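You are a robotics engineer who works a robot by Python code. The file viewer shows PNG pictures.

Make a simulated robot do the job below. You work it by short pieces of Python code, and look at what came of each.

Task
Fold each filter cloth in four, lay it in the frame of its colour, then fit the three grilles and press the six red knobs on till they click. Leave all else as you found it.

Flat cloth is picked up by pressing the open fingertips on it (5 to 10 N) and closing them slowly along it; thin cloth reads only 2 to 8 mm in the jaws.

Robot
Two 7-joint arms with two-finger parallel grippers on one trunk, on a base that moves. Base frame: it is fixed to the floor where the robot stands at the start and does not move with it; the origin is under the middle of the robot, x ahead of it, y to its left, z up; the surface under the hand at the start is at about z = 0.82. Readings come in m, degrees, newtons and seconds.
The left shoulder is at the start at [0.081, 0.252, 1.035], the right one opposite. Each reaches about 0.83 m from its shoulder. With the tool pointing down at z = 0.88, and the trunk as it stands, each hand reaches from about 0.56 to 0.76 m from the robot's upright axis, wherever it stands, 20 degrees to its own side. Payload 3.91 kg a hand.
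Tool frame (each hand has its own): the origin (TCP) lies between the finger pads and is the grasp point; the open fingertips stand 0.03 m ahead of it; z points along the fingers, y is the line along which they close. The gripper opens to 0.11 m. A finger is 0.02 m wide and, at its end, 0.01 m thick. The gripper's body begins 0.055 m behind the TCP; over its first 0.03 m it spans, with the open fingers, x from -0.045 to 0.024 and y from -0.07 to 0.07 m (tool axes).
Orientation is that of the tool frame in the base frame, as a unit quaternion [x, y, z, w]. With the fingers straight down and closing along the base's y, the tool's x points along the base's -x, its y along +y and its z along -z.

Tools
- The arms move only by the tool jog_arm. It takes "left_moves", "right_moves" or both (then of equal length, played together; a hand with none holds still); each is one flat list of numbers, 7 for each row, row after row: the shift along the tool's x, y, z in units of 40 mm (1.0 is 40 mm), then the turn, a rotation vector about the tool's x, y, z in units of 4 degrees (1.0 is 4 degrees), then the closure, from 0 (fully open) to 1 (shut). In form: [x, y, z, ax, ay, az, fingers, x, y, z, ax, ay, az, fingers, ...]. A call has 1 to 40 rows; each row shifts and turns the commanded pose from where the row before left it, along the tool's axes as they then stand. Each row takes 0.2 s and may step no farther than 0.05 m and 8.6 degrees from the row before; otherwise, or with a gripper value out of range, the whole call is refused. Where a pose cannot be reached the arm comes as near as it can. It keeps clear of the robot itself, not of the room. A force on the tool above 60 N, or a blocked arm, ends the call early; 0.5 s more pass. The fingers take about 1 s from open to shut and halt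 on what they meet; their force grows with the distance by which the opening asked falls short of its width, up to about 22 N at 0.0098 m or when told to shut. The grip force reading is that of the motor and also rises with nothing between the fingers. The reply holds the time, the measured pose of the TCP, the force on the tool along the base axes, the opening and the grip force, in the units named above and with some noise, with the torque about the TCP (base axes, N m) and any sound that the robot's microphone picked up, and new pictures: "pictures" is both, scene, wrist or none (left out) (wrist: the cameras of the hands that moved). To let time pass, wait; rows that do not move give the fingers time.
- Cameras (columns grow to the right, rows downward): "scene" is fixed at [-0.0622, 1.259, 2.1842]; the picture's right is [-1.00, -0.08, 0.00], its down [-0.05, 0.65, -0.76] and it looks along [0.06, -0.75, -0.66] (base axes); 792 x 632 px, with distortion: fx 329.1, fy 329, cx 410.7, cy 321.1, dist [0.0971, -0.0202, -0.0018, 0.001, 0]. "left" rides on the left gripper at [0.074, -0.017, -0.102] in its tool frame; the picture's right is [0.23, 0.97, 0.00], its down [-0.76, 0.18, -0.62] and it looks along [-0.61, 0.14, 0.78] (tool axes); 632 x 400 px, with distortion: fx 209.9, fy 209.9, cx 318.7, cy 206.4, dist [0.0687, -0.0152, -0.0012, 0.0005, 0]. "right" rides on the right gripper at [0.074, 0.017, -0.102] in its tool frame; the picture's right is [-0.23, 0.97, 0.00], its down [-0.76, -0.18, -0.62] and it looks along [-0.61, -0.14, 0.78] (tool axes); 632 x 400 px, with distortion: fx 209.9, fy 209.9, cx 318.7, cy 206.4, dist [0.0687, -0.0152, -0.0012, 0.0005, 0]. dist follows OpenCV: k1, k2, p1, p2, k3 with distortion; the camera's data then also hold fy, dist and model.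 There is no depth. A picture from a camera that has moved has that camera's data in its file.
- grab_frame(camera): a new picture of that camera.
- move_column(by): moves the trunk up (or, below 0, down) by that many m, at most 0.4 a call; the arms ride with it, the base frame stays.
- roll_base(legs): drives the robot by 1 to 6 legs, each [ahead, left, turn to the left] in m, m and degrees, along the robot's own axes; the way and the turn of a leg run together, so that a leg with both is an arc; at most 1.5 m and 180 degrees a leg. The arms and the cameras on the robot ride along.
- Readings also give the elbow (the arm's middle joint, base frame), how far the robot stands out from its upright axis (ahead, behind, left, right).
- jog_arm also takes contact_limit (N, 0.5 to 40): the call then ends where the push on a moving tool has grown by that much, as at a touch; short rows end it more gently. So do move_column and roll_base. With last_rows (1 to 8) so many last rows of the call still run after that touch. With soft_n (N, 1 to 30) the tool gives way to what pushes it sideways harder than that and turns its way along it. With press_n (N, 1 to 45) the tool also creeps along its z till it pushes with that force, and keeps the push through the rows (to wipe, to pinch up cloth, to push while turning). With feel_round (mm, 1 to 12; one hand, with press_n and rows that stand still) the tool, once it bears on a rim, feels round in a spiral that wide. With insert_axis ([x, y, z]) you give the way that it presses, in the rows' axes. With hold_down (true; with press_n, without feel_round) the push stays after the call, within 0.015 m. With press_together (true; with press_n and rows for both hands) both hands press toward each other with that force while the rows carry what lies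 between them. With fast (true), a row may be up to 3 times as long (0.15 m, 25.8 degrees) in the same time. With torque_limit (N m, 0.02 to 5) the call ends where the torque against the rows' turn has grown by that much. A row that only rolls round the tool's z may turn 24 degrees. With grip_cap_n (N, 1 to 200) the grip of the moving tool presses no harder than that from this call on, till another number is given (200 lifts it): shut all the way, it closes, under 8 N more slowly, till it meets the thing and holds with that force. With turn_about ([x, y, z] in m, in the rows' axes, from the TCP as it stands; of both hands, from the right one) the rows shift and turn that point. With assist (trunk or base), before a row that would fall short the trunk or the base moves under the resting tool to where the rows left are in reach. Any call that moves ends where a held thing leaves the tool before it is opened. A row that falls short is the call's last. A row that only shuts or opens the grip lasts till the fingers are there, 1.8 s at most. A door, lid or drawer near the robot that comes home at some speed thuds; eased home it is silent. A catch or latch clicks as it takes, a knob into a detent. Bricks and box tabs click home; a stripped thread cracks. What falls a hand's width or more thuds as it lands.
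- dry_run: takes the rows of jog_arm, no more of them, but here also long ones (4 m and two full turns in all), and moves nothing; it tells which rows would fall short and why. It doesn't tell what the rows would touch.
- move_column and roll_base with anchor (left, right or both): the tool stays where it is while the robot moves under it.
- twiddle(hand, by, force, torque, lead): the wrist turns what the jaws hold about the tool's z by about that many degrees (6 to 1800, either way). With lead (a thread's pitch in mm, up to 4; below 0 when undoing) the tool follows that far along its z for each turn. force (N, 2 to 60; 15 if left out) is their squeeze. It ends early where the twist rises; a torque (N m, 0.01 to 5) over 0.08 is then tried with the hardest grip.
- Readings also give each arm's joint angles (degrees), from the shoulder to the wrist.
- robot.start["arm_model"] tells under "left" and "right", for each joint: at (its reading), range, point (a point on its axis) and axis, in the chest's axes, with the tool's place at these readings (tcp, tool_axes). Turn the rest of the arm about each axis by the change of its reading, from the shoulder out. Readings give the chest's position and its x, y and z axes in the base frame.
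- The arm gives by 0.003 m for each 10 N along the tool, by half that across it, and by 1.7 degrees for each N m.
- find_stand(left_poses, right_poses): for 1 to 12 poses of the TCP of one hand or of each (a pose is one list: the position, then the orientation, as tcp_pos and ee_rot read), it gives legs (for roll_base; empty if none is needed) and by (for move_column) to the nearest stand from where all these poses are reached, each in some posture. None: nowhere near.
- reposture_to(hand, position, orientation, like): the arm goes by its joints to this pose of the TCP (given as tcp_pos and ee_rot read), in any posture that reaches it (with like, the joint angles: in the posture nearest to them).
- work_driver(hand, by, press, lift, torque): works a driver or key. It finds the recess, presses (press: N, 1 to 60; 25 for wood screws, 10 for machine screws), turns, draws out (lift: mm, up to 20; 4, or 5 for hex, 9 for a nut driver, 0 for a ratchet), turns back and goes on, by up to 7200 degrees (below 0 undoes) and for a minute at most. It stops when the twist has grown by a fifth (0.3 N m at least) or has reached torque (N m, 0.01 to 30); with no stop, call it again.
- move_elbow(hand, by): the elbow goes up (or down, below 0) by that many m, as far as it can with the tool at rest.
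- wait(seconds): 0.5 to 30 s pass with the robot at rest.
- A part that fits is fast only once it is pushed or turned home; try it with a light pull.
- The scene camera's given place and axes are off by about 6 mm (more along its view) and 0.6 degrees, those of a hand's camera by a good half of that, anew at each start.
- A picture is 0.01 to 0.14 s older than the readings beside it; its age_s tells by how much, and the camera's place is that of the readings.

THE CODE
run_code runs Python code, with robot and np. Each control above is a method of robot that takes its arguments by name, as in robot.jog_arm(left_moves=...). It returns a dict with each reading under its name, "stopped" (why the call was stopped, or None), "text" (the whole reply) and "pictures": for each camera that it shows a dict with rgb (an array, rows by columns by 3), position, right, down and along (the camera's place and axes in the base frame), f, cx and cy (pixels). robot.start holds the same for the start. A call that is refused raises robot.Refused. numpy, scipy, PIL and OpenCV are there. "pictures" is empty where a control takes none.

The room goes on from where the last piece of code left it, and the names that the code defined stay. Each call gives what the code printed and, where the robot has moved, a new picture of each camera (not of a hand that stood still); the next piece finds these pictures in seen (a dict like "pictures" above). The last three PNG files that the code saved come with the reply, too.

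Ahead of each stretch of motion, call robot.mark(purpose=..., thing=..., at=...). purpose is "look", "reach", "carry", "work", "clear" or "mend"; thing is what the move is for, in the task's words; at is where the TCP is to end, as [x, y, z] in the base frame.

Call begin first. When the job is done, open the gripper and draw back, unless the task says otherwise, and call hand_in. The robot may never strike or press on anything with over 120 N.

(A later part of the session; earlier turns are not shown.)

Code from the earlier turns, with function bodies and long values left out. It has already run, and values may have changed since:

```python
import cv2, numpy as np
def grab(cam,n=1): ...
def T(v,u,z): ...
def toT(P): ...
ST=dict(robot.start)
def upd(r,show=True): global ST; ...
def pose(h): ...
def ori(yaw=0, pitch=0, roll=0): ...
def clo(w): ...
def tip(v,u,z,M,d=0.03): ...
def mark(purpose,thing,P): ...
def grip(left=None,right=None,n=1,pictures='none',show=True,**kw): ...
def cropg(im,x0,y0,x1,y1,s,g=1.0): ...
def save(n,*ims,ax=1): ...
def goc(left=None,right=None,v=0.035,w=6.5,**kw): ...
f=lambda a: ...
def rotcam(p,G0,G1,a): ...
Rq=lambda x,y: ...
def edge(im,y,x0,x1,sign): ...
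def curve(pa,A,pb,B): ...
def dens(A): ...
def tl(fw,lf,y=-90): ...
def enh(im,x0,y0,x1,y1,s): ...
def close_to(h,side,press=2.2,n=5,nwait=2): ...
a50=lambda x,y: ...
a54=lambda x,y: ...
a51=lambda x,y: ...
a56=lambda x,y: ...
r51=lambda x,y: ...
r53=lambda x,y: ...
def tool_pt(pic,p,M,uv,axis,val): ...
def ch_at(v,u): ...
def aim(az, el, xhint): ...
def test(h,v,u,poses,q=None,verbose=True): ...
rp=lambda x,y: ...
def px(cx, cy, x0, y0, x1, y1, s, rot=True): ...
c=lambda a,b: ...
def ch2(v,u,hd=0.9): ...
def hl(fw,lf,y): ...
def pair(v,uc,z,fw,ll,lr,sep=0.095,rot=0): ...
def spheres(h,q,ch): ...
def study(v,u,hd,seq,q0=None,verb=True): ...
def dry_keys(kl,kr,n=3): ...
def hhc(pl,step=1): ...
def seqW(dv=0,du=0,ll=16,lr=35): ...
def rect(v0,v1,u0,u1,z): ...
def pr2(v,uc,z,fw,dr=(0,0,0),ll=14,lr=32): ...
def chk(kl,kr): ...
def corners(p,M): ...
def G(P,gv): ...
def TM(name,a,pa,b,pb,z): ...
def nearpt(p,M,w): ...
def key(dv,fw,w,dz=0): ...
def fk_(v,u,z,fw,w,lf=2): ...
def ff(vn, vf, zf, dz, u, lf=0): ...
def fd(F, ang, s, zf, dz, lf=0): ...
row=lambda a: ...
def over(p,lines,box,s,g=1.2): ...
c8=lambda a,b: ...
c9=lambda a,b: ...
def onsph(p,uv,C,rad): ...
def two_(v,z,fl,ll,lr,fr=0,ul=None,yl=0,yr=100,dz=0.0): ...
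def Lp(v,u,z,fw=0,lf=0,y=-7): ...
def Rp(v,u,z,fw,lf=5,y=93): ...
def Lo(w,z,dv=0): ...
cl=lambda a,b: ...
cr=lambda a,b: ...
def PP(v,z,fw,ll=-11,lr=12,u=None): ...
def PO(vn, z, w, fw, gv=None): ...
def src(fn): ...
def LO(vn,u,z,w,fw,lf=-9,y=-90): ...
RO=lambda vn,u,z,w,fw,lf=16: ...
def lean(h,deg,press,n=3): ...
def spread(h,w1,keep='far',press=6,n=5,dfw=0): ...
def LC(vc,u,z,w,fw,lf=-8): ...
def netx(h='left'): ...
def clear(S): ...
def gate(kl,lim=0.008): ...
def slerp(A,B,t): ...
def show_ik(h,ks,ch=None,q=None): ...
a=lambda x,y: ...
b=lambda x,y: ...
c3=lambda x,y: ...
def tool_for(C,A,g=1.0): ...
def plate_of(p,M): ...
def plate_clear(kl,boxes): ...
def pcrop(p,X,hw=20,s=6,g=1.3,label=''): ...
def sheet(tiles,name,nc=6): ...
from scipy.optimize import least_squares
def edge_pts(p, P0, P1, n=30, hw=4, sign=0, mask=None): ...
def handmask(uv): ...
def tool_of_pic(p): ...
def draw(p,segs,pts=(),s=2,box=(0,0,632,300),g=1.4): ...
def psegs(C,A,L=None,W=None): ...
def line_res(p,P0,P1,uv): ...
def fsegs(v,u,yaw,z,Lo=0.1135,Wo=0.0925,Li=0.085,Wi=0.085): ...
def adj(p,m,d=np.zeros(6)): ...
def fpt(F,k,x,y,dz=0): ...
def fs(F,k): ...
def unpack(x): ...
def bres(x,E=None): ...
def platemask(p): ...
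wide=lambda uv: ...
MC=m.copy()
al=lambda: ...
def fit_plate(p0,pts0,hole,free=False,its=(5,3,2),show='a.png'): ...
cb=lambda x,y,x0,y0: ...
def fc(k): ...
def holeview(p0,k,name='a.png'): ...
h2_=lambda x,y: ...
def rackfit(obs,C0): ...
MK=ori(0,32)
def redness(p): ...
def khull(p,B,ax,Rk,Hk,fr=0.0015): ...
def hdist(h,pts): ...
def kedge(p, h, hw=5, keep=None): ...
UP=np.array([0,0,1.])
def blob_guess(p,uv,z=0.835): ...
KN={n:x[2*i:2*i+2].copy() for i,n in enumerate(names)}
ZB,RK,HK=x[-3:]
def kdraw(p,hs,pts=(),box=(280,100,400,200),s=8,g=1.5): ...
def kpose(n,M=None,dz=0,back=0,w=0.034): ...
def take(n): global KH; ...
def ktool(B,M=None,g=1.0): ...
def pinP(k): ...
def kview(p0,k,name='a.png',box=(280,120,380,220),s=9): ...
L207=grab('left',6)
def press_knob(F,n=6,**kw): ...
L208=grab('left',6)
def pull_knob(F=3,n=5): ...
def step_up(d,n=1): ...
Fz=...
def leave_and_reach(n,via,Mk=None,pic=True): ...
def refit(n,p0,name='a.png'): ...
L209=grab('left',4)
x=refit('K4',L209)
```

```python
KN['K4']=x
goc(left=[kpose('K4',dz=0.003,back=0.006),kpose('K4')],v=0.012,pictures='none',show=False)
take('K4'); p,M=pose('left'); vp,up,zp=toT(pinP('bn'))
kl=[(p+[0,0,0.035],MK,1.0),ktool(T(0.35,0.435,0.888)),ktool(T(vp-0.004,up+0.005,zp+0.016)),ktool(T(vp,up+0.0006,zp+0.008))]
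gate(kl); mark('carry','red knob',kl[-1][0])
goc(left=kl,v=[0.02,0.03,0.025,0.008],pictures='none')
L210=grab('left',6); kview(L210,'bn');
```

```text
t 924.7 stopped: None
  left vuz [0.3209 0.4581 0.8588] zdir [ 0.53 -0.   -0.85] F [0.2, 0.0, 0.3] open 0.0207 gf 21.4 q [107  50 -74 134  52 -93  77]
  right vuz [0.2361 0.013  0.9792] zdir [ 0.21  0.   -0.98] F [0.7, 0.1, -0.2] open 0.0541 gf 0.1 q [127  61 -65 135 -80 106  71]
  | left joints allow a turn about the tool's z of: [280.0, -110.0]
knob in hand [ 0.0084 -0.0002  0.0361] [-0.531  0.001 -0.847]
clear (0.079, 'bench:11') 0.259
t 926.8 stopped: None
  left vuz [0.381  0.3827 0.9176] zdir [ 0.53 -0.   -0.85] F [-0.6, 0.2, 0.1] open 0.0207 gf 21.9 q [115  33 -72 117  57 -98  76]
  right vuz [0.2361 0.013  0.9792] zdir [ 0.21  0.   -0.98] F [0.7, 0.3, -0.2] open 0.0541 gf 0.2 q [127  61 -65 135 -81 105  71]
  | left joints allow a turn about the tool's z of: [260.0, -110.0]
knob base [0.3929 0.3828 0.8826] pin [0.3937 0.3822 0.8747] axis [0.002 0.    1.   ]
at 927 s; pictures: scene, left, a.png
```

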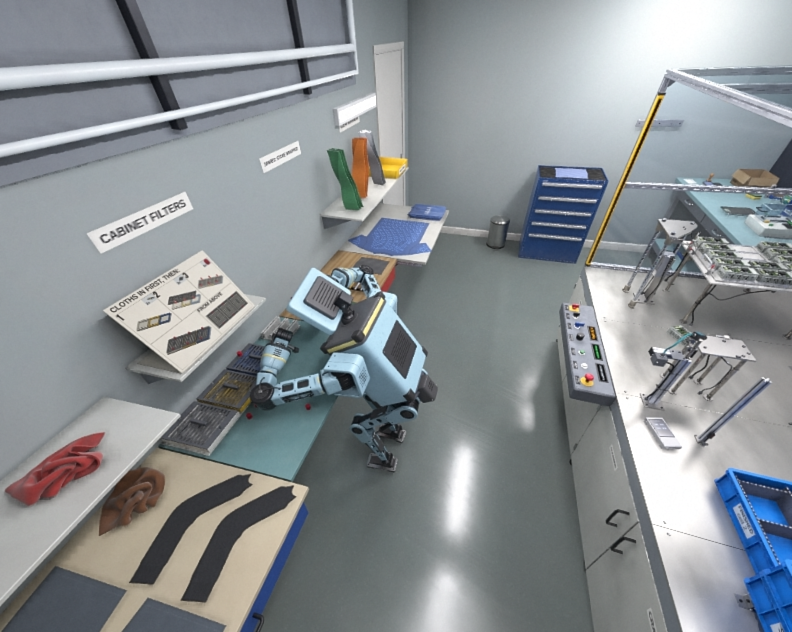

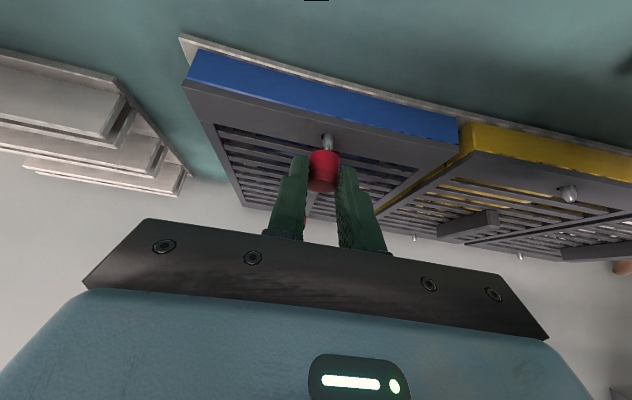

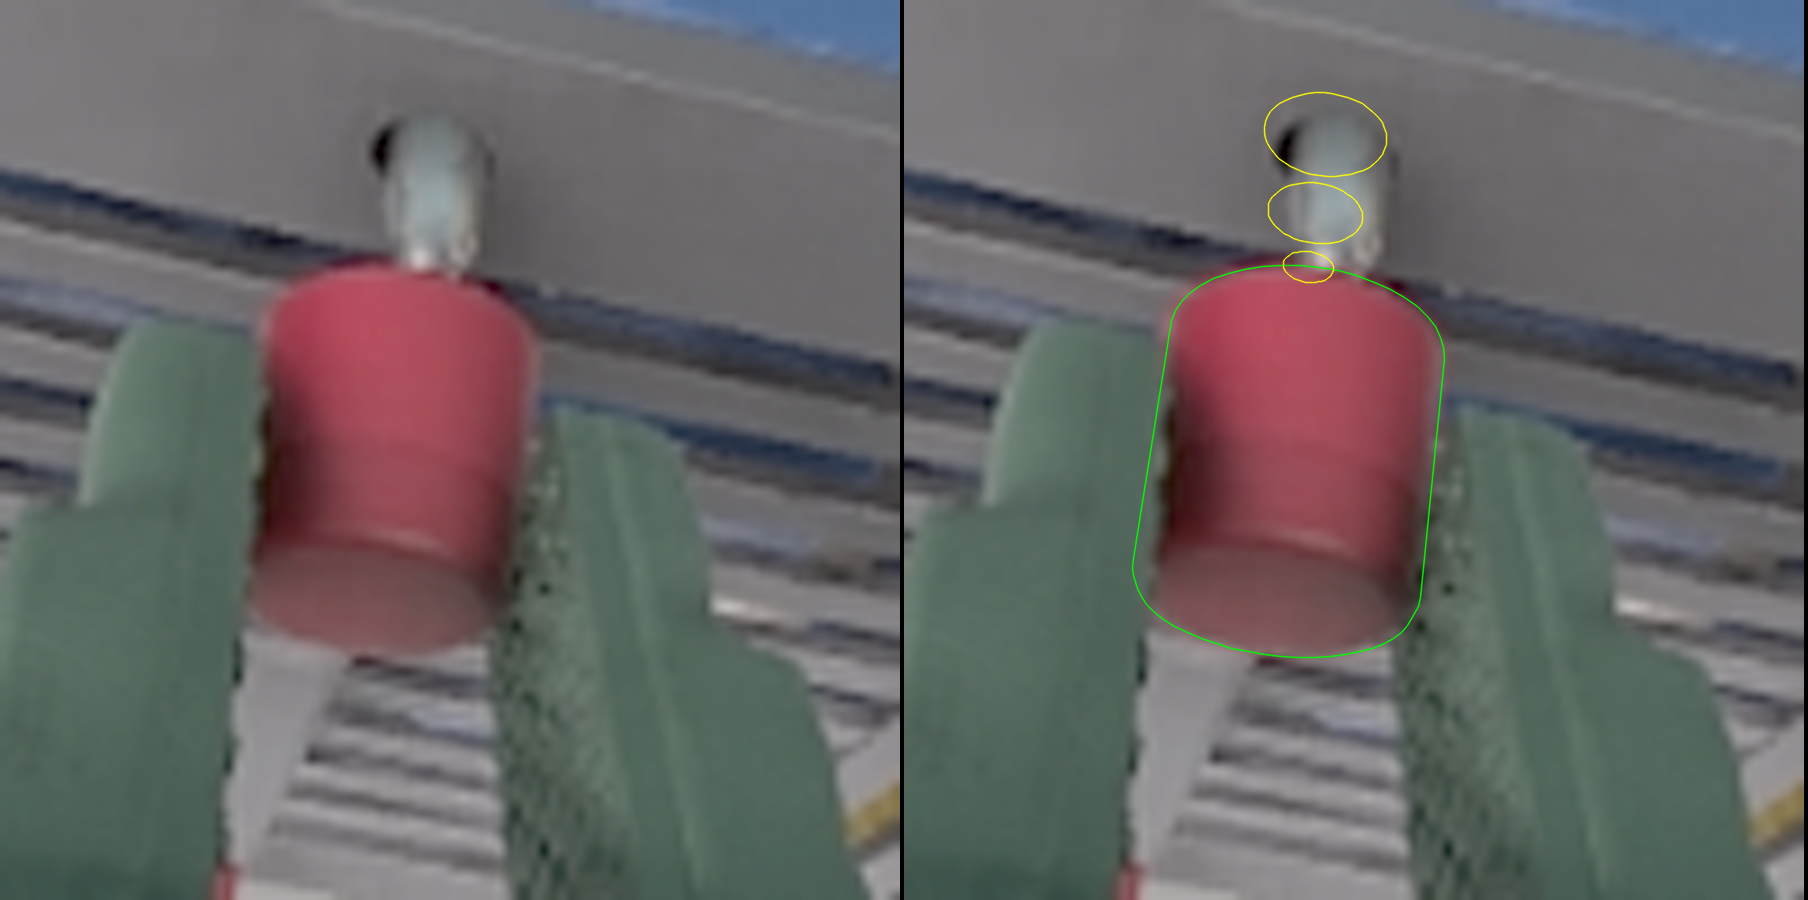

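```python
def seat(k,dv=0,du=0,M=None,F=15):
    vp,up,zp=toT(pinP(k)); mark('work','red knob',ktool(T(vp+dv,up+du,0.864),M)[0])
    goc(left=[ktool(T(vp+dv,up+du,zp+0.004),M),ktool(T(vp+dv,up+du,0.8645),M)],v=0.0045,contact_limit=6,pictures='none',show=False)
    p,Mx=pose('left'); z=toT(p+Mx@KH[0]); print('touch',z.round(4),ST['left_force'],ST['stopped'])
    if z[2]>0.868: print('not down'); return False
    r=press_knob(F,6); return 'snap' in r['text']
def tug(target=2.5):
    F0=ST['left_force'][2]; d=F0/3500; F1=step_up(d,2); tot=d
    for i in range(3):
        if F1<-1.7: break
        kk=max((F0-F1)/tot,1300)*1.1; d=min((F1+target)/kk,0.007); F1=step_up(d,2 if d>0.003 else 1); tot+=d
    return F1
ok=seat('bn',0,0.0017); print(ok)
if ok: tug()
```

```text
touch [0.3928 0.3835 0.8652] [-2.3, 0.4, 1.5] None
t 929.7 stopped: None
  left vuz [0.3801 0.384  0.899 ] zdir [ 0.54 -0.   -0.84] F [-4.9, 1.6, 14.4] open 0.0207 gf 20.7 q [113  33 -73 117  54 -97  76]
  right vuz [0.2349 0.0129 0.9798] zdir [ 0.21  0.   -0.98] F [0.5, 0.3, 0.1] open 0.0541 gf 0.0 q [127  61 -65 135 -81 105  71]
  | left joints allow a turn about the tool's z of: [260.0, -110.0]
  | heard: snap
knob base [0.3925 0.3836 0.8641]
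True
step 0.004114285714285714 F [-5.1, 1.3, 9.3] base z 0.864 None []
step 0.007 F [-4.2, -0.6, -5.4] base z 0.8641 None []
at 931 s; pictures: scene, left
```

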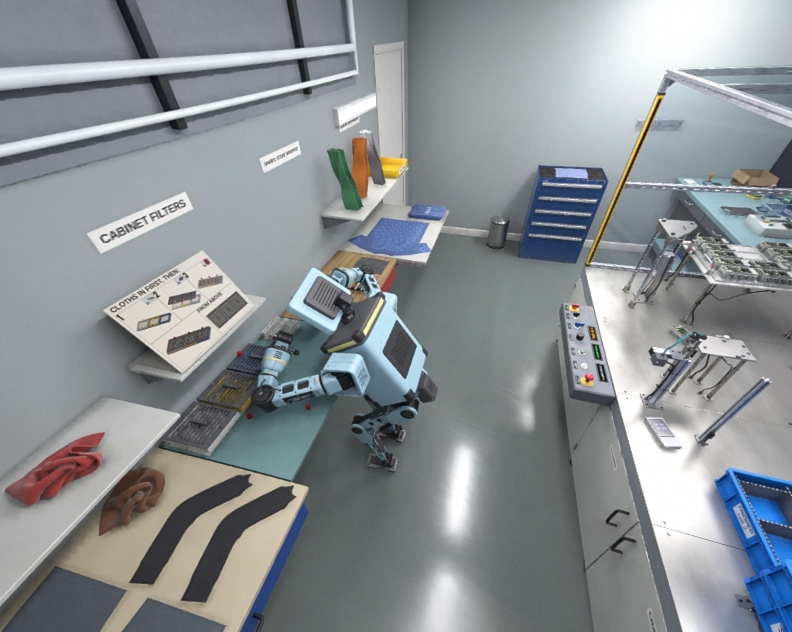

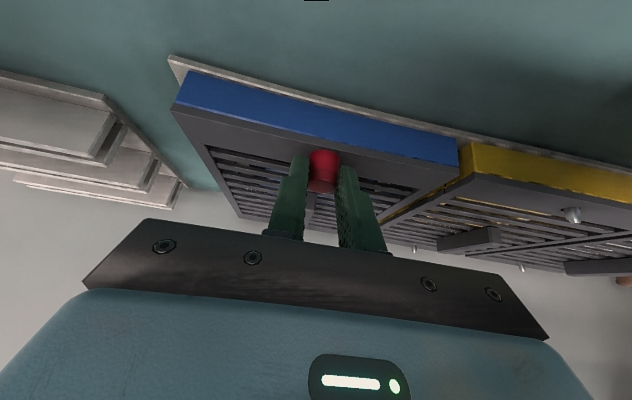

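```python
def tug(target=2.5):
    F0=ST['left_force'][2]; d=F0/2400; F1=step_up(d,2)
    for i in range(3):
        if F1<-1.7: break
        d=min((F1+target)/2100,0.005); F1=step_up(d,2 if d>0.003 else 1)
    return F1
leave_and_reach('K5',[(tip(0.335,0.48,0.895,MK),MK,clo(0.036))])
L211=grab('left',4); x=refit('K5',L211)
```

```text
clear (0.092, 'bench:11') 0.26
t 934.3 stopped: None
  left vuz [0.2921 0.5434 0.8886] zdir [ 0.54  0.   -0.84] F [0.1, -0.1, -0.6] open 0.0347 gf 0.0 q [104  69 -65 140  60 -87  67]
  right vuz [0.2363 0.0131 0.9792] zdir [ 0.21  0.   -0.98] F [0.8, 0.4, -0.4] open 0.0541 gf 0.3 q [127  61 -65 135 -80 106  71]
  | left joints allow a turn about the tool's z of: [240.0, -110.0]
K5 [0.3125 0.5435] -> [0.3118 0.5436] 60 0.19
at 934 s; pictures: scene, left, a.png
```

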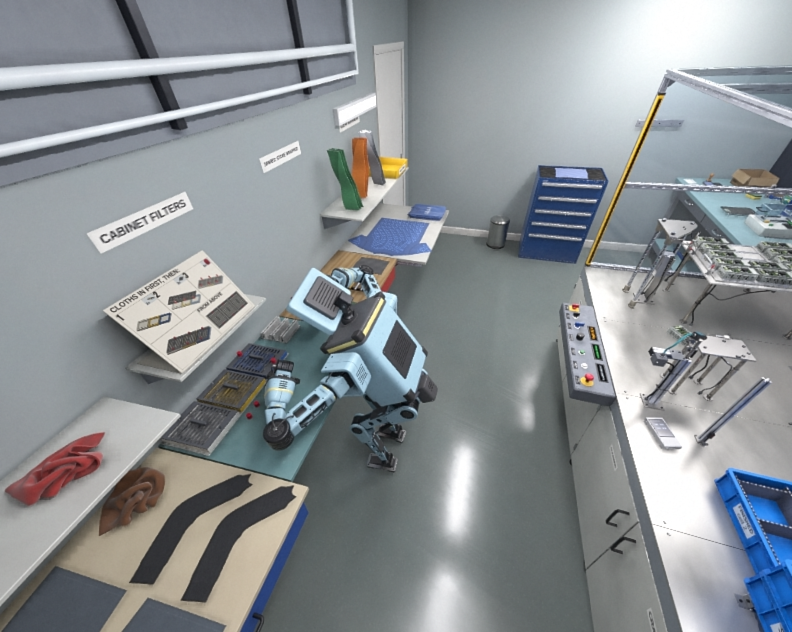

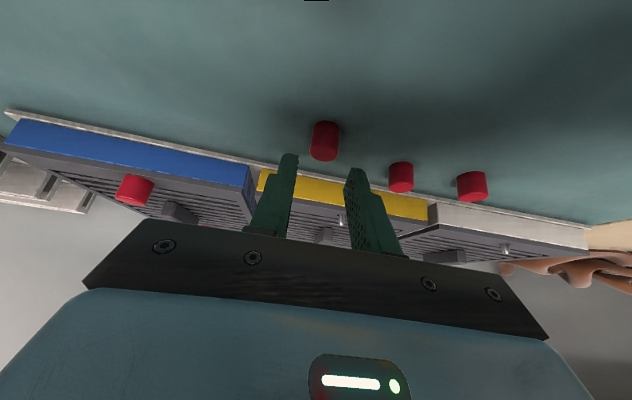

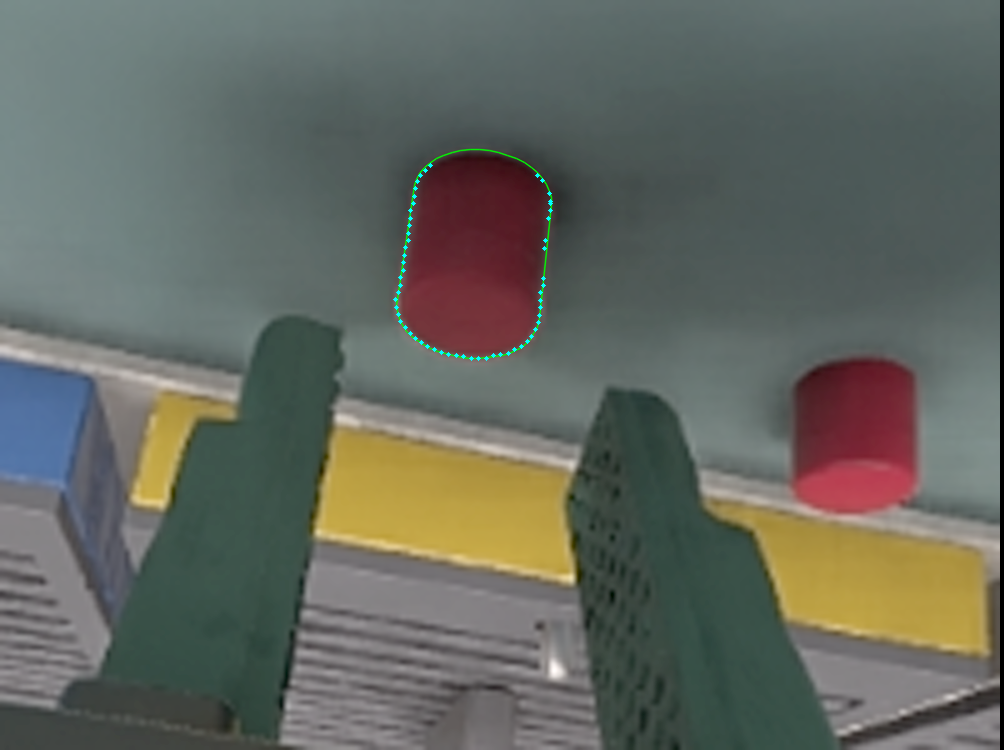

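```python
KN['K5']=x
goc(left=[kpose('K5',dz=0.003,back=0.006),kpose('K5')],v=0.012,pictures='none',show=False)
take('K5'); p,M=pose('left'); vp,up,zp=toT(pinP('yf'))
kl=[(p+[0,0,0.03],MK,1.0),ktool(T(0.37,0.555,0.903)),ktool(T(0.53,up-0.003,0.905)),ktool(T(vp-0.002,up,zp+0.016)),ktool(T(vp,up+0.0005,zp+0.008))]
gate(kl); mark('carry','red knob',kl[-1][0])
goc(left=kl,v=[0.018,0.035,0.04,0.025,0.008],pictures='none')
L212=grab('left',6); kview(L212,'yf');
```

```text
t 936.6 stopped: None
  left vuz [0.2984 0.5443 0.8588] zdir [ 0.53  0.   -0.85] F [-0.3, -0.2, 0.1] open 0.0204 gf 22.1 q [100  68 -67 139  55 -84  67]
  right vuz [0.2363 0.0132 0.9792] zdir [ 0.21  0.   -0.98] F [0.7, 0.3, -0.4] open 0.0541 gf 0.0 q [127  61 -65 135 -80 106  71]
  | left joints allow a turn about the tool's z of: [240.0, -110.0]
knob in hand [ 0.0072 -0.0002  0.0369] [-0.529  0.    -0.848]
clear (0.034, 'wall:10') 0.402
t 939.6 stopped: None
  left vuz [0.5789 0.5811 0.9183] zdir [ 0.53 -0.   -0.85] F [0.3, -0.1, -0.2] open 0.0204 gf 21.9 q [116  36 -67  67  62 -76  27]
  right vuz [0.2363 0.0132 0.9793] zdir [ 0.21  0.   -0.98] F [0.6, 0.1, -0.1] open 0.0541 gf 0.0 q [127  61 -65 135 -80 106  71]
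  | left joints allow a turn about the tool's z of: [200.0, -200.0]
knob base [0.5922 0.5811 0.8834] pin [0.5921 0.5818 0.8747] axis [-0.002 -0.003  1.   ]
at 940 s; pictures: scene, left, a.png
```

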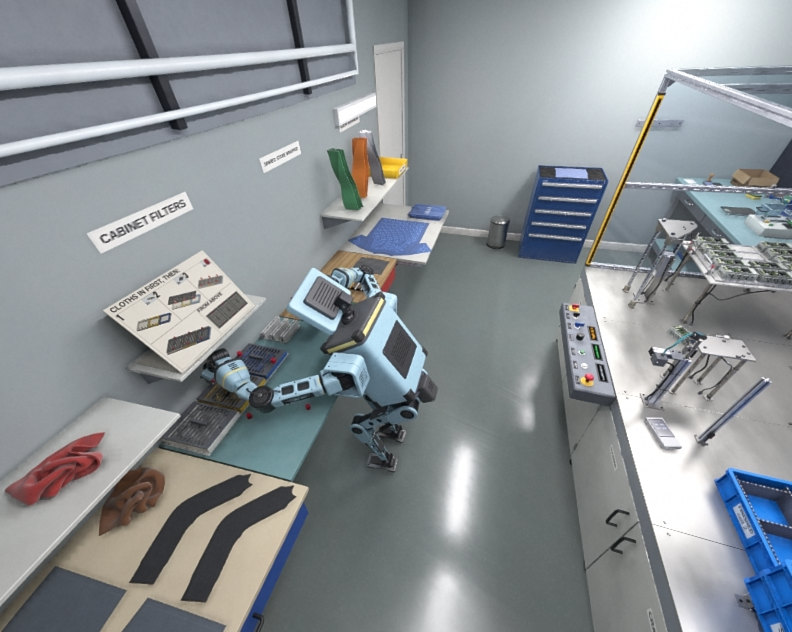

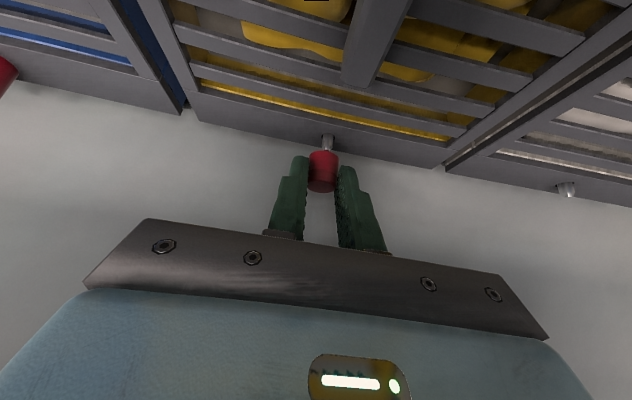

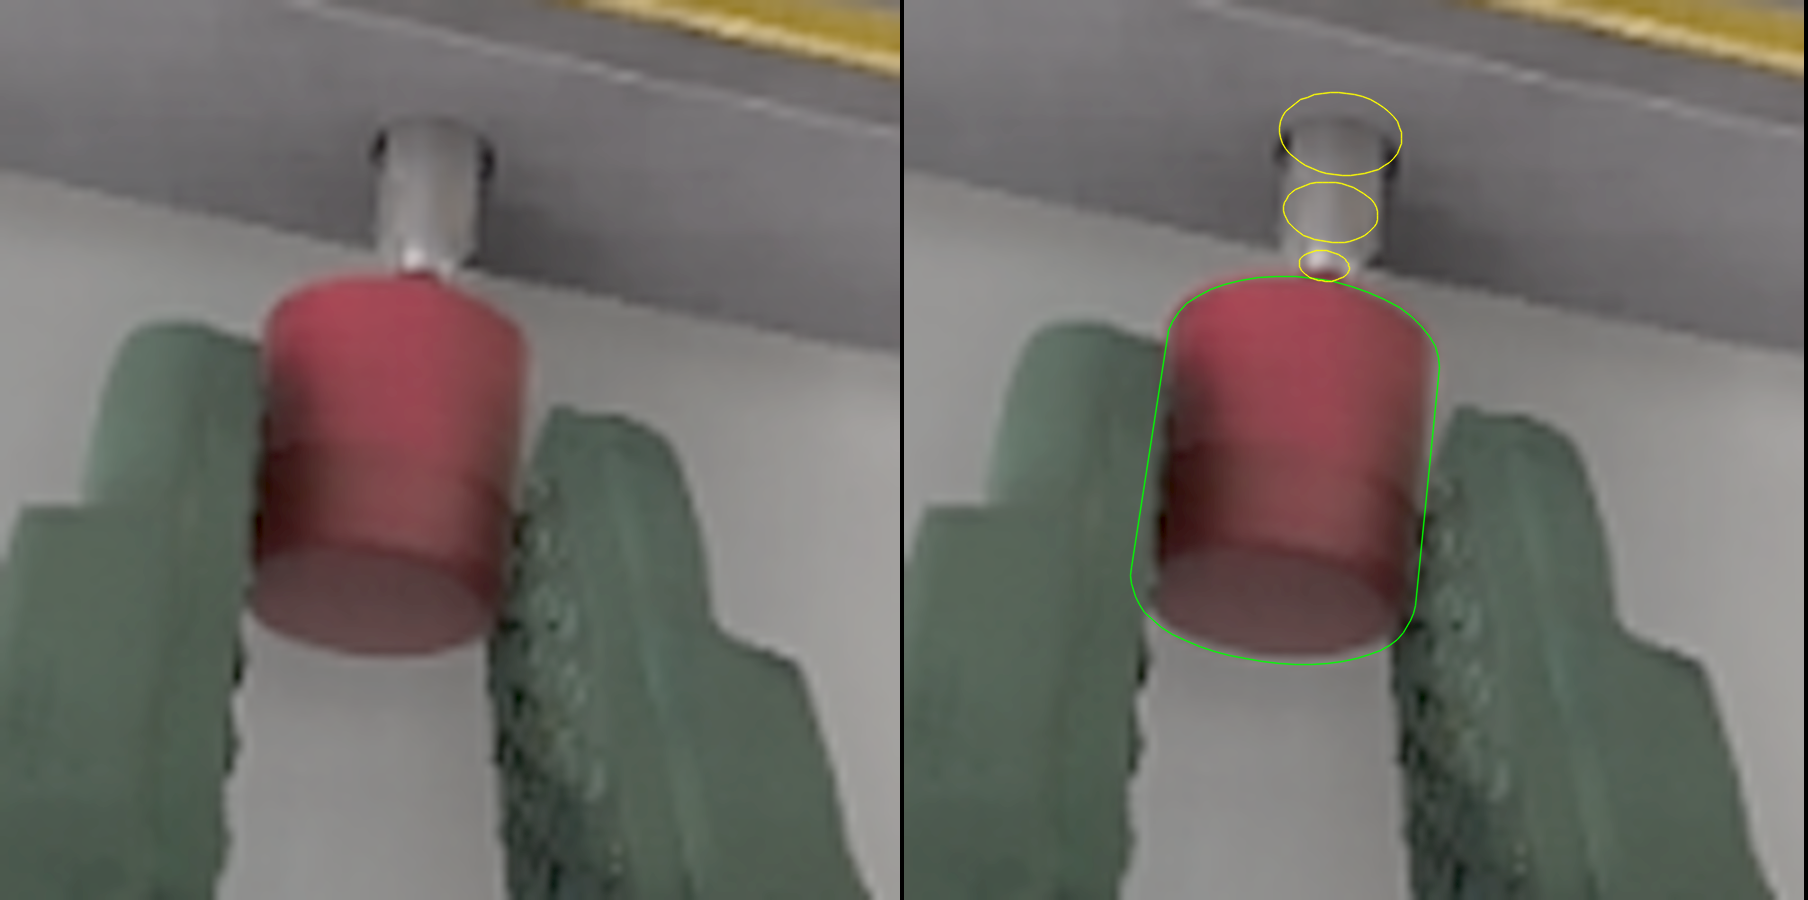

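```python
ok=seat('yf',0,0.0003); print(ok)
if ok: tug()
```

```text
touch [0.5918 0.5823 0.8654] [0.0, -0.6, 2.6] None
t 943.0 stopped: None
  left vuz [0.5779 0.5825 0.899 ] zdir [ 0.55 -0.   -0.84] F [1.1, -0.6, 14.7] open 0.0204 gf 21.6 q [114  37 -67  69  61 -73  28]
  right vuz [0.235  0.0122 0.9792] zdir [ 0.21  0.   -0.98] F [0.6, 0.3, -0.3] open 0.0541 gf 0.1 q [127  61 -65 135 -80 106  71]
  | left joints allow a turn about the tool's z of: [200.0, -200.0]
knob base [0.5921 0.5821 0.8642]
False
at 943 s; pictures: scene, left
```

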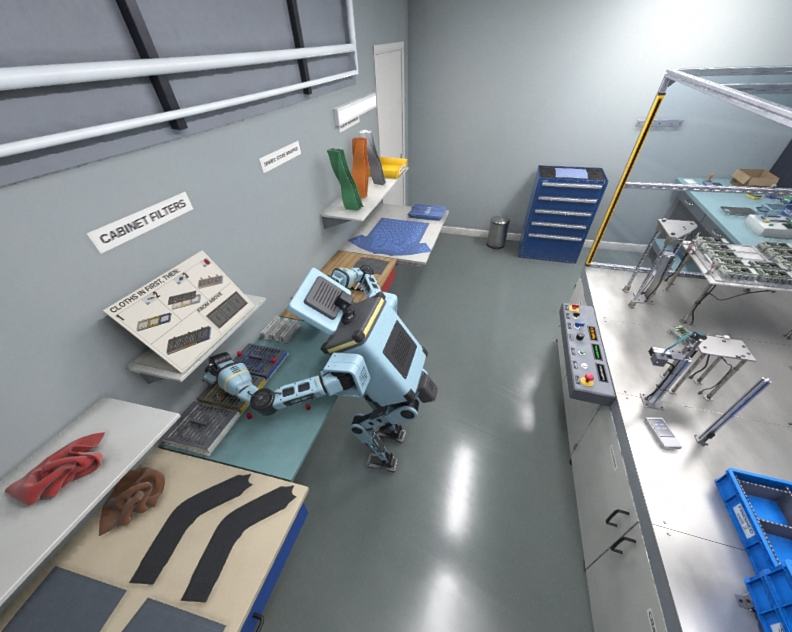

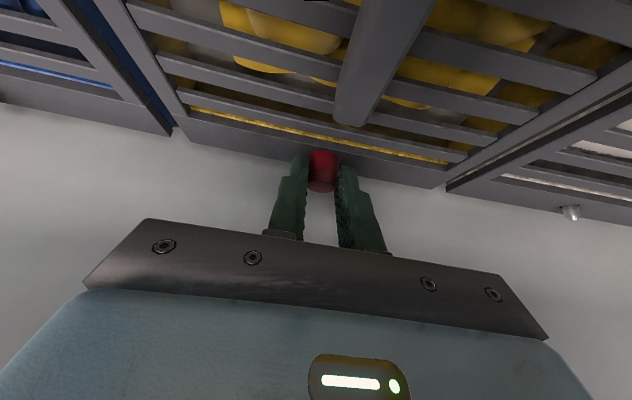

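```python
r=press_knob(22,5)
tug()
```

```text
t 944.4 stopped: None
  left vuz [0.578  0.5825 0.8953] zdir [ 0.55 -0.01 -0.83] F [0.1, -0.9, 18.6] open 0.0207 gf 21.9 q [113  37 -67  69  61 -72  28]
  right vuz [0.2346 0.0122 0.9794] zdir [ 0.21  0.   -0.98] F [0.7, 0.0, -0.3] open 0.0541 gf 0.0 q [127  61 -65 135 -80 106  71]
  | left joints allow a turn about the tool's z of: [200.0, -200.0]
knob base [0.5924 0.5821 0.8606]
step 0.007750000000000001 F [0.4, 0.4, 7.4] base z 0.8603 None []
step 0.004714285714285714 F [-2.2, -0.6, 0.4] base z 0.8603 None []
step 0.001380952380952381 F [-2.6, -1.0, -1.1] base z 0.8604 None []
step 0.0006666666666666666 F [-2.4, -1.5, -2.6] base z 0.8604 None []
at 946 s; pictures: scene, left
```

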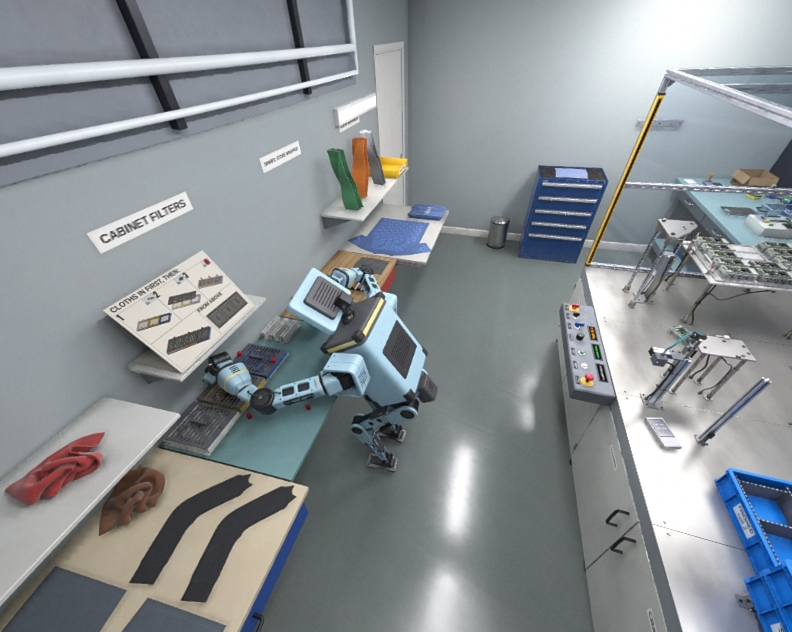

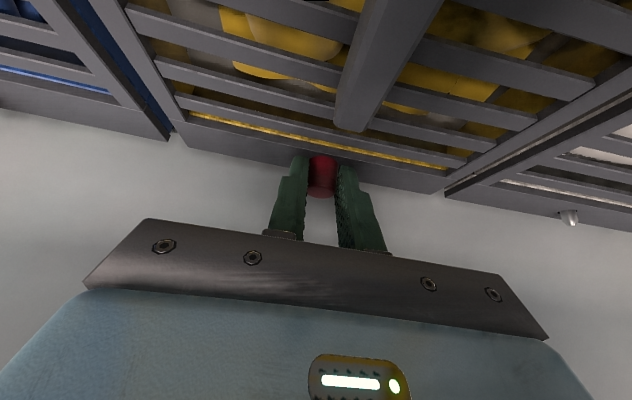

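```python
L213=grab('left',6)
Fz=step_up(0.001)
L214=grab('left',6)
save('a.png',*[cropg(p_['rgb'],285,130,365,210,7,1.9) for p_ in(L207,L208,L214)])
```

```text
step 0.001 F [-2.3, -1.4, -3.7] base z 0.8603 None []
at 947 s; pictures: scene, a.png
```

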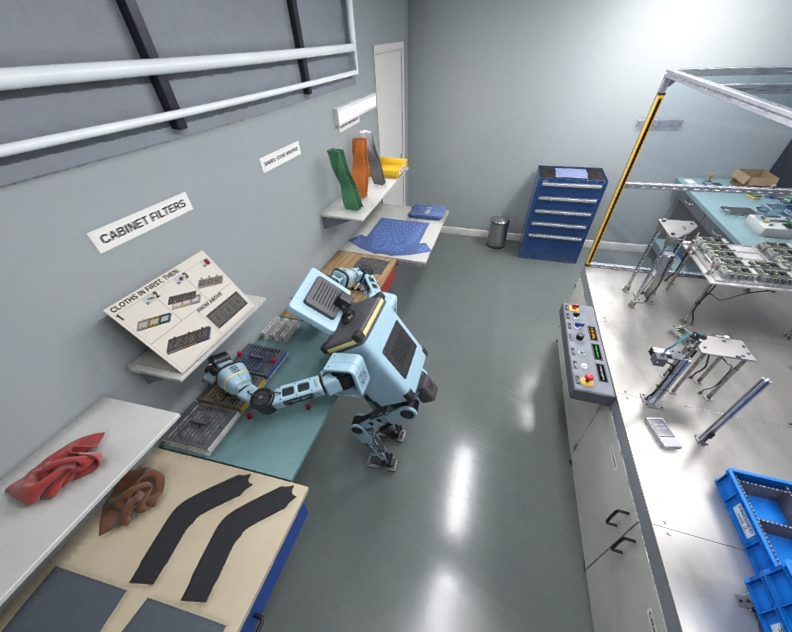

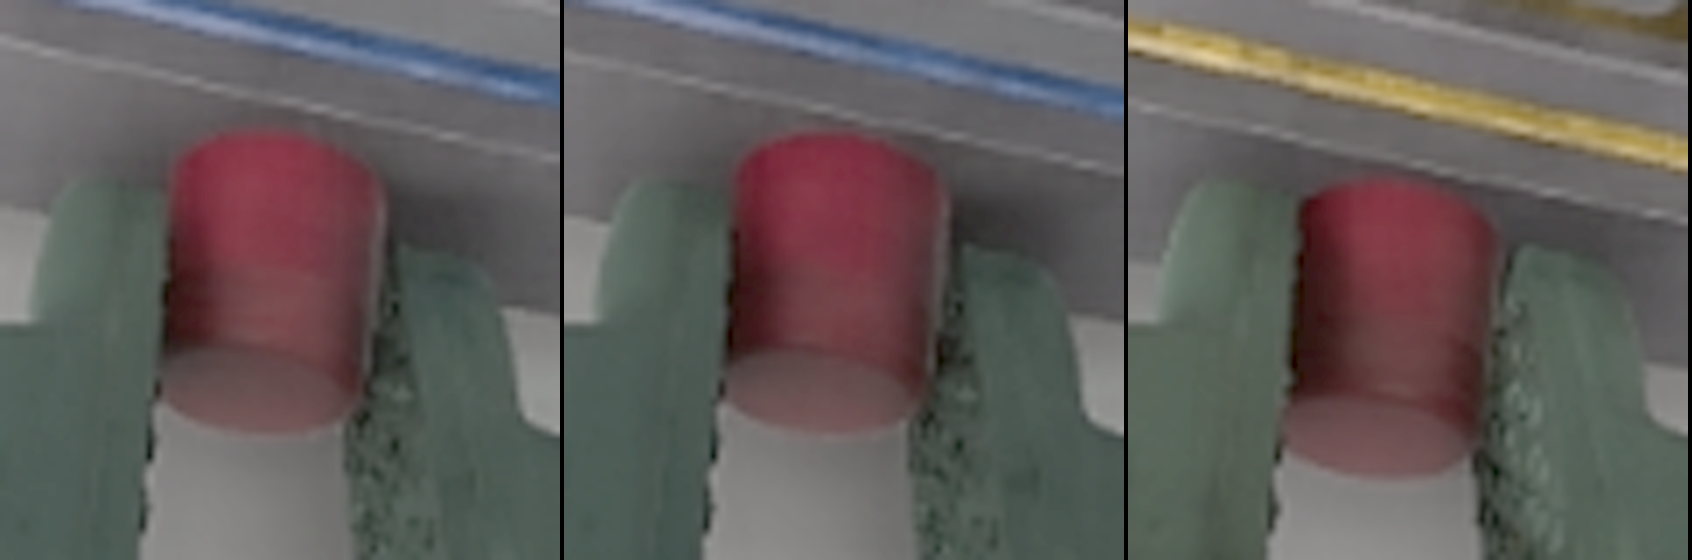

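```python
p,M=pose('left'); s=M.T@np.array([-0.0009,-0.0006,0.0005])/0.04
r=robot.jog_arm(left_moves=[float(x) for x in list(s)+[0,0,0,1.0]]+[0,0,0,0,0,0,1.0]*2,pictures='none'); upd(r); print(ST['left_mean force'],ST['left_ft_torque'],toT(pose('left')[0]+pose('left')[1]@KH[0]))
```

```text
t 947.5 stopped: None
  left vuz [0.5786 0.5823 0.8956] zdir [ 0.52  0.   -0.85] F [-1.2, -1.4, -6.4] open 0.0204 gf 22.3 q [114  36 -67  68  61 -74  28]
  right vuz [0.2367 0.013  0.9795] zdir [ 0.21  0.   -0.98] F [0.5, 0.3, -0.3] open 0.0541 gf 0.0 q [127  61 -65 135 -80 106  71]
  | left joints allow a turn about the tool's z of: [200.0, -200.0]
[-0.8, -1.31, -5.76] [0.04, 0.17, -0.03] [0.5918 0.5821 0.8604]
at 948 s; pictures: scene
```

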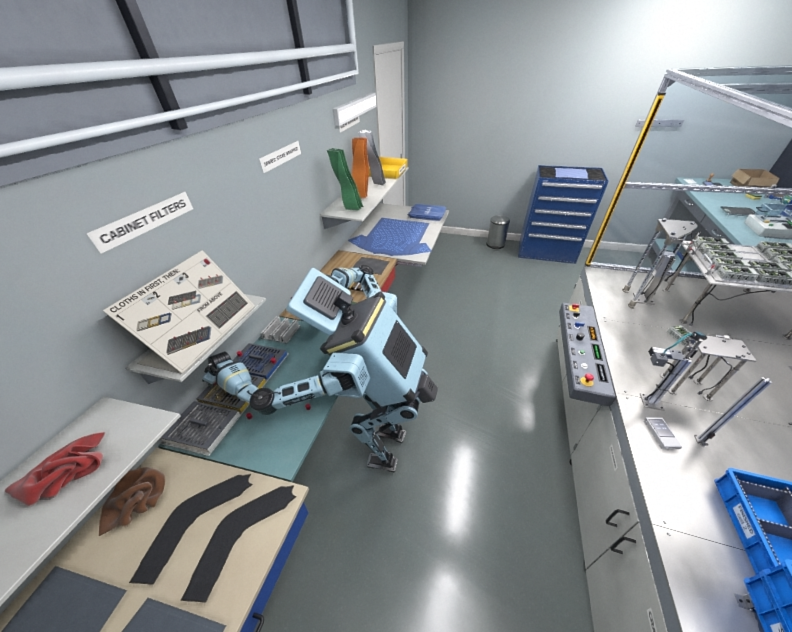

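```python
def seat(k,dv=0,du=0,M=None,F=15):
    vp,up,zp=toT(pinP(k)); mark('work','red knob',ktool(T(vp+dv,up+du,0.864),M)[0])
    r0=goc(left=[ktool(T(vp+dv,up+du,zp+0.004),M),ktool(T(vp+dv,up+du,0.8645),M)],v=0.0045,contact_limit=6,pictures='none',show=False)
    p,Mx=pose('left'); z=toT(p+Mx@KH[0]); print('touch',z.round(4),ST['left_force'],ST['stopped'],[l for l in r0['text'].split('\n') if 'heard' in l])
    if z[2]>0.868: print('not down'); return False
    r=press_knob(F,6); return 'snap' in r['text']+r0['text']
leave_and_reach('K6',[(tip(0.45,0.635,0.915,MK),MK,clo(0.036)),(tip(0.338,0.685,0.895,MK),MK,clo(0.036))])
L215=grab('left',4); x=refit('K6',L215)
vp,up,zp=toT(pinP('wf'))
for M_ in(ori(0,32),ori(15,32),ori(25,32)): show_ik('left',[ktool(T(vp,up,0.864),M_)])
```

```text
clear (0.036, 'wall:9') 0.486
t 952.2 stopped: None
  left vuz [0.3117 0.6907 0.8875] zdir [ 0.53 -0.   -0.85] F [0.1, 0.0, 0.2] open 0.0343 gf 0.0 q [ 98  90 -61 126  72 -66  39]
  right vuz [0.2362 0.0129 0.9796] zdir [ 0.21  0.   -0.98] F [0.6, 0.2, -0.1] open 0.0541 gf 0.0 q [127  61 -65 135 -80 106  71]
  | left joints allow a turn about the tool's z of: [210.0, -130.0]
K6 [0.3347 0.6907] -> [0.3336 0.6866] 79 0.12
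[116  42 -59  40  70 -69  -7] 0.0001 el [0.18 0.72 1.01] wr [0.48 0.78 1.06] (0.034, 'wall:10')
[115  42 -60  46  61 -71  15] 0.0 el [0.18 0.72 1.01] wr [0.48 0.75 1.06] (0.023, 'wall:10')
[115  40 -61  46  55 -73  27] 0.0 el [0.18 0.71 1.01] wr [0.49 0.73 1.06] (0.015, 'wall:10')
at 952 s; pictures: scene, left, a.png
```

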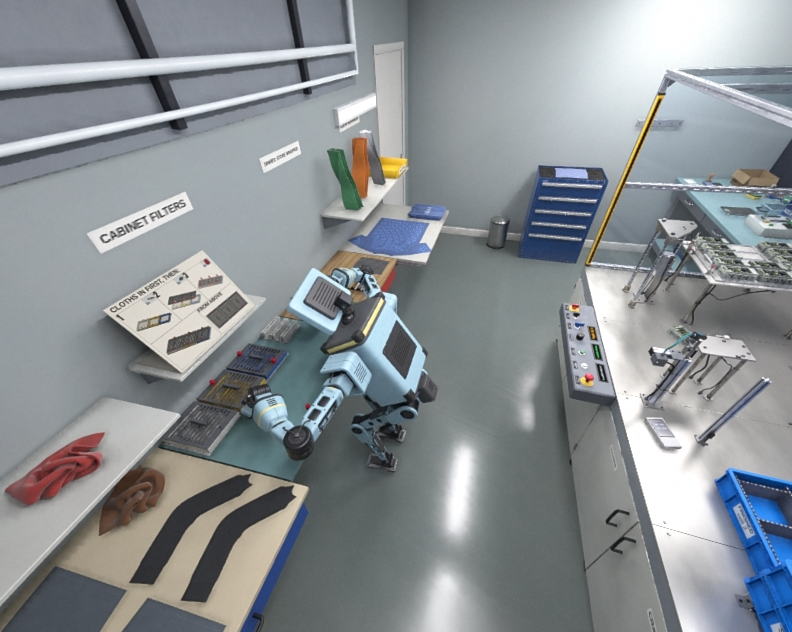

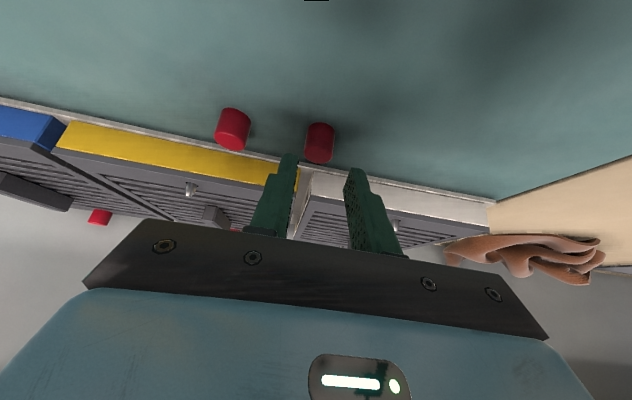

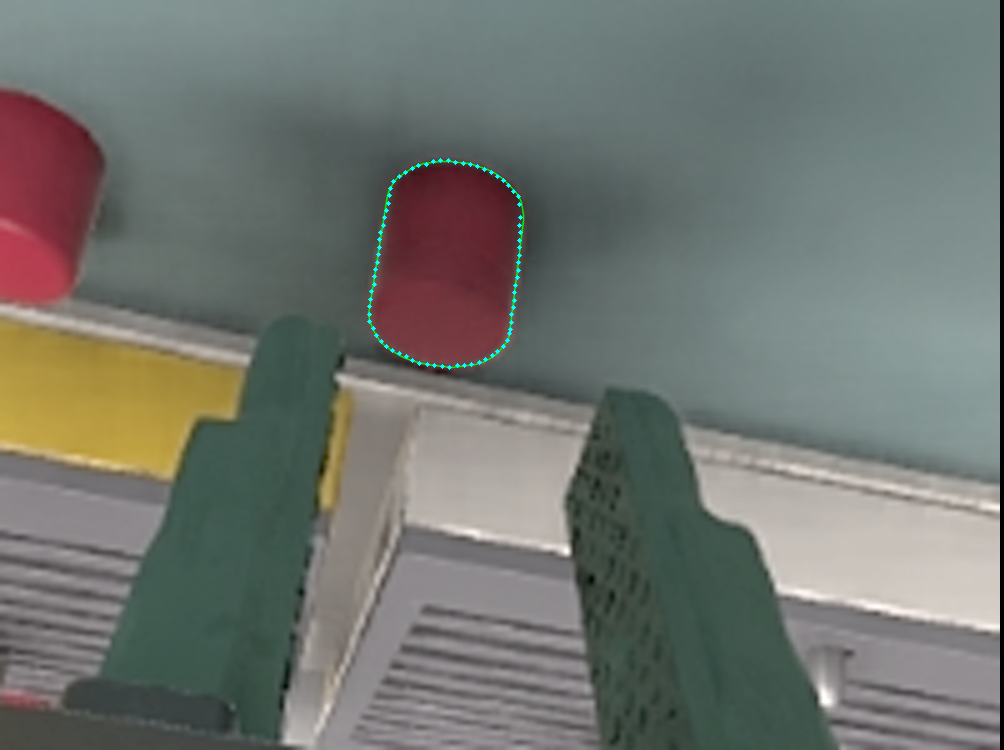

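```python
KN['K6']=x; KN['K1']=refit('K1',L215,'b.png')
goc(left=[kpose('K6',dz=0.005,back=0.008),kpose('K6')],v=0.012,pictures='none',show=False)
take('K6'); p,M=pose('left'); vp,up,zp=toT(pinP('wf'))
kl=[(p+[0,0,0.035],MK,1.0),ktool(T(0.38,0.705,0.903)),ktool(T(0.53,up-0.01,0.905)),ktool(T(vp-0.002,up,zp+0.016)),ktool(T(vp,up+0.0003,zp+0.008))]
gate(kl); mark('carry','red knob',kl[-1][0])
goc(left=kl,v=[0.018,0.035,0.04,0.025,0.008],pictures='none')
L216=grab('left',6); kview(L216,'wf');
```

```text
K1 [0.3407 0.6232] -> [0.3411 0.6219] 86 0.2
t 954.5 stopped: None
  left vuz [0.3211 0.6871 0.8585] zdir [ 0.53 -0.   -0.85] F [0.1, 0.1, -0.2] open 0.0207 gf 21.6 q [ 95  88 -63 125  67 -63  42]
  right vuz [0.2363 0.0129 0.9795] zdir [ 0.21  0.   -0.98] F [0.8, 0.1, 0.1] open 0.0541 gf 0.2 q [127  61 -65 135 -80 106  71]
  | left joints allow a turn about the tool's z of: [210.0, -130.0]
knob in hand [ 0.0081 -0.0002  0.036 ] [-0.535 -0.001 -0.845]
clear (0.033, 'wall:10') 0.498
t 957.4 stopped: None
  left vuz [0.5792 0.7816 0.9168] zdir [ 0.53  0.   -0.85] F [0.1, 0.1, -0.2] open 0.0207 gf 21.8 q [118  41 -59  38  69 -71  -8]
  right vuz [0.2363 0.0129 0.9796] zdir [ 0.21  0.   -0.98] F [0.6, 0.3, 0.0] open 0.0541 gf 0.0 q [127  61 -65 135 -80 106  71]
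  | left joints allow a turn about the tool's z of: [160.0, -180.0]
knob base [0.5912 0.7818 0.8818] pin [0.592  0.7813 0.8747] axis [ 0.012 -0.007  1.   ]
at 957 s; pictures: scene, left, b.png, a.png
```

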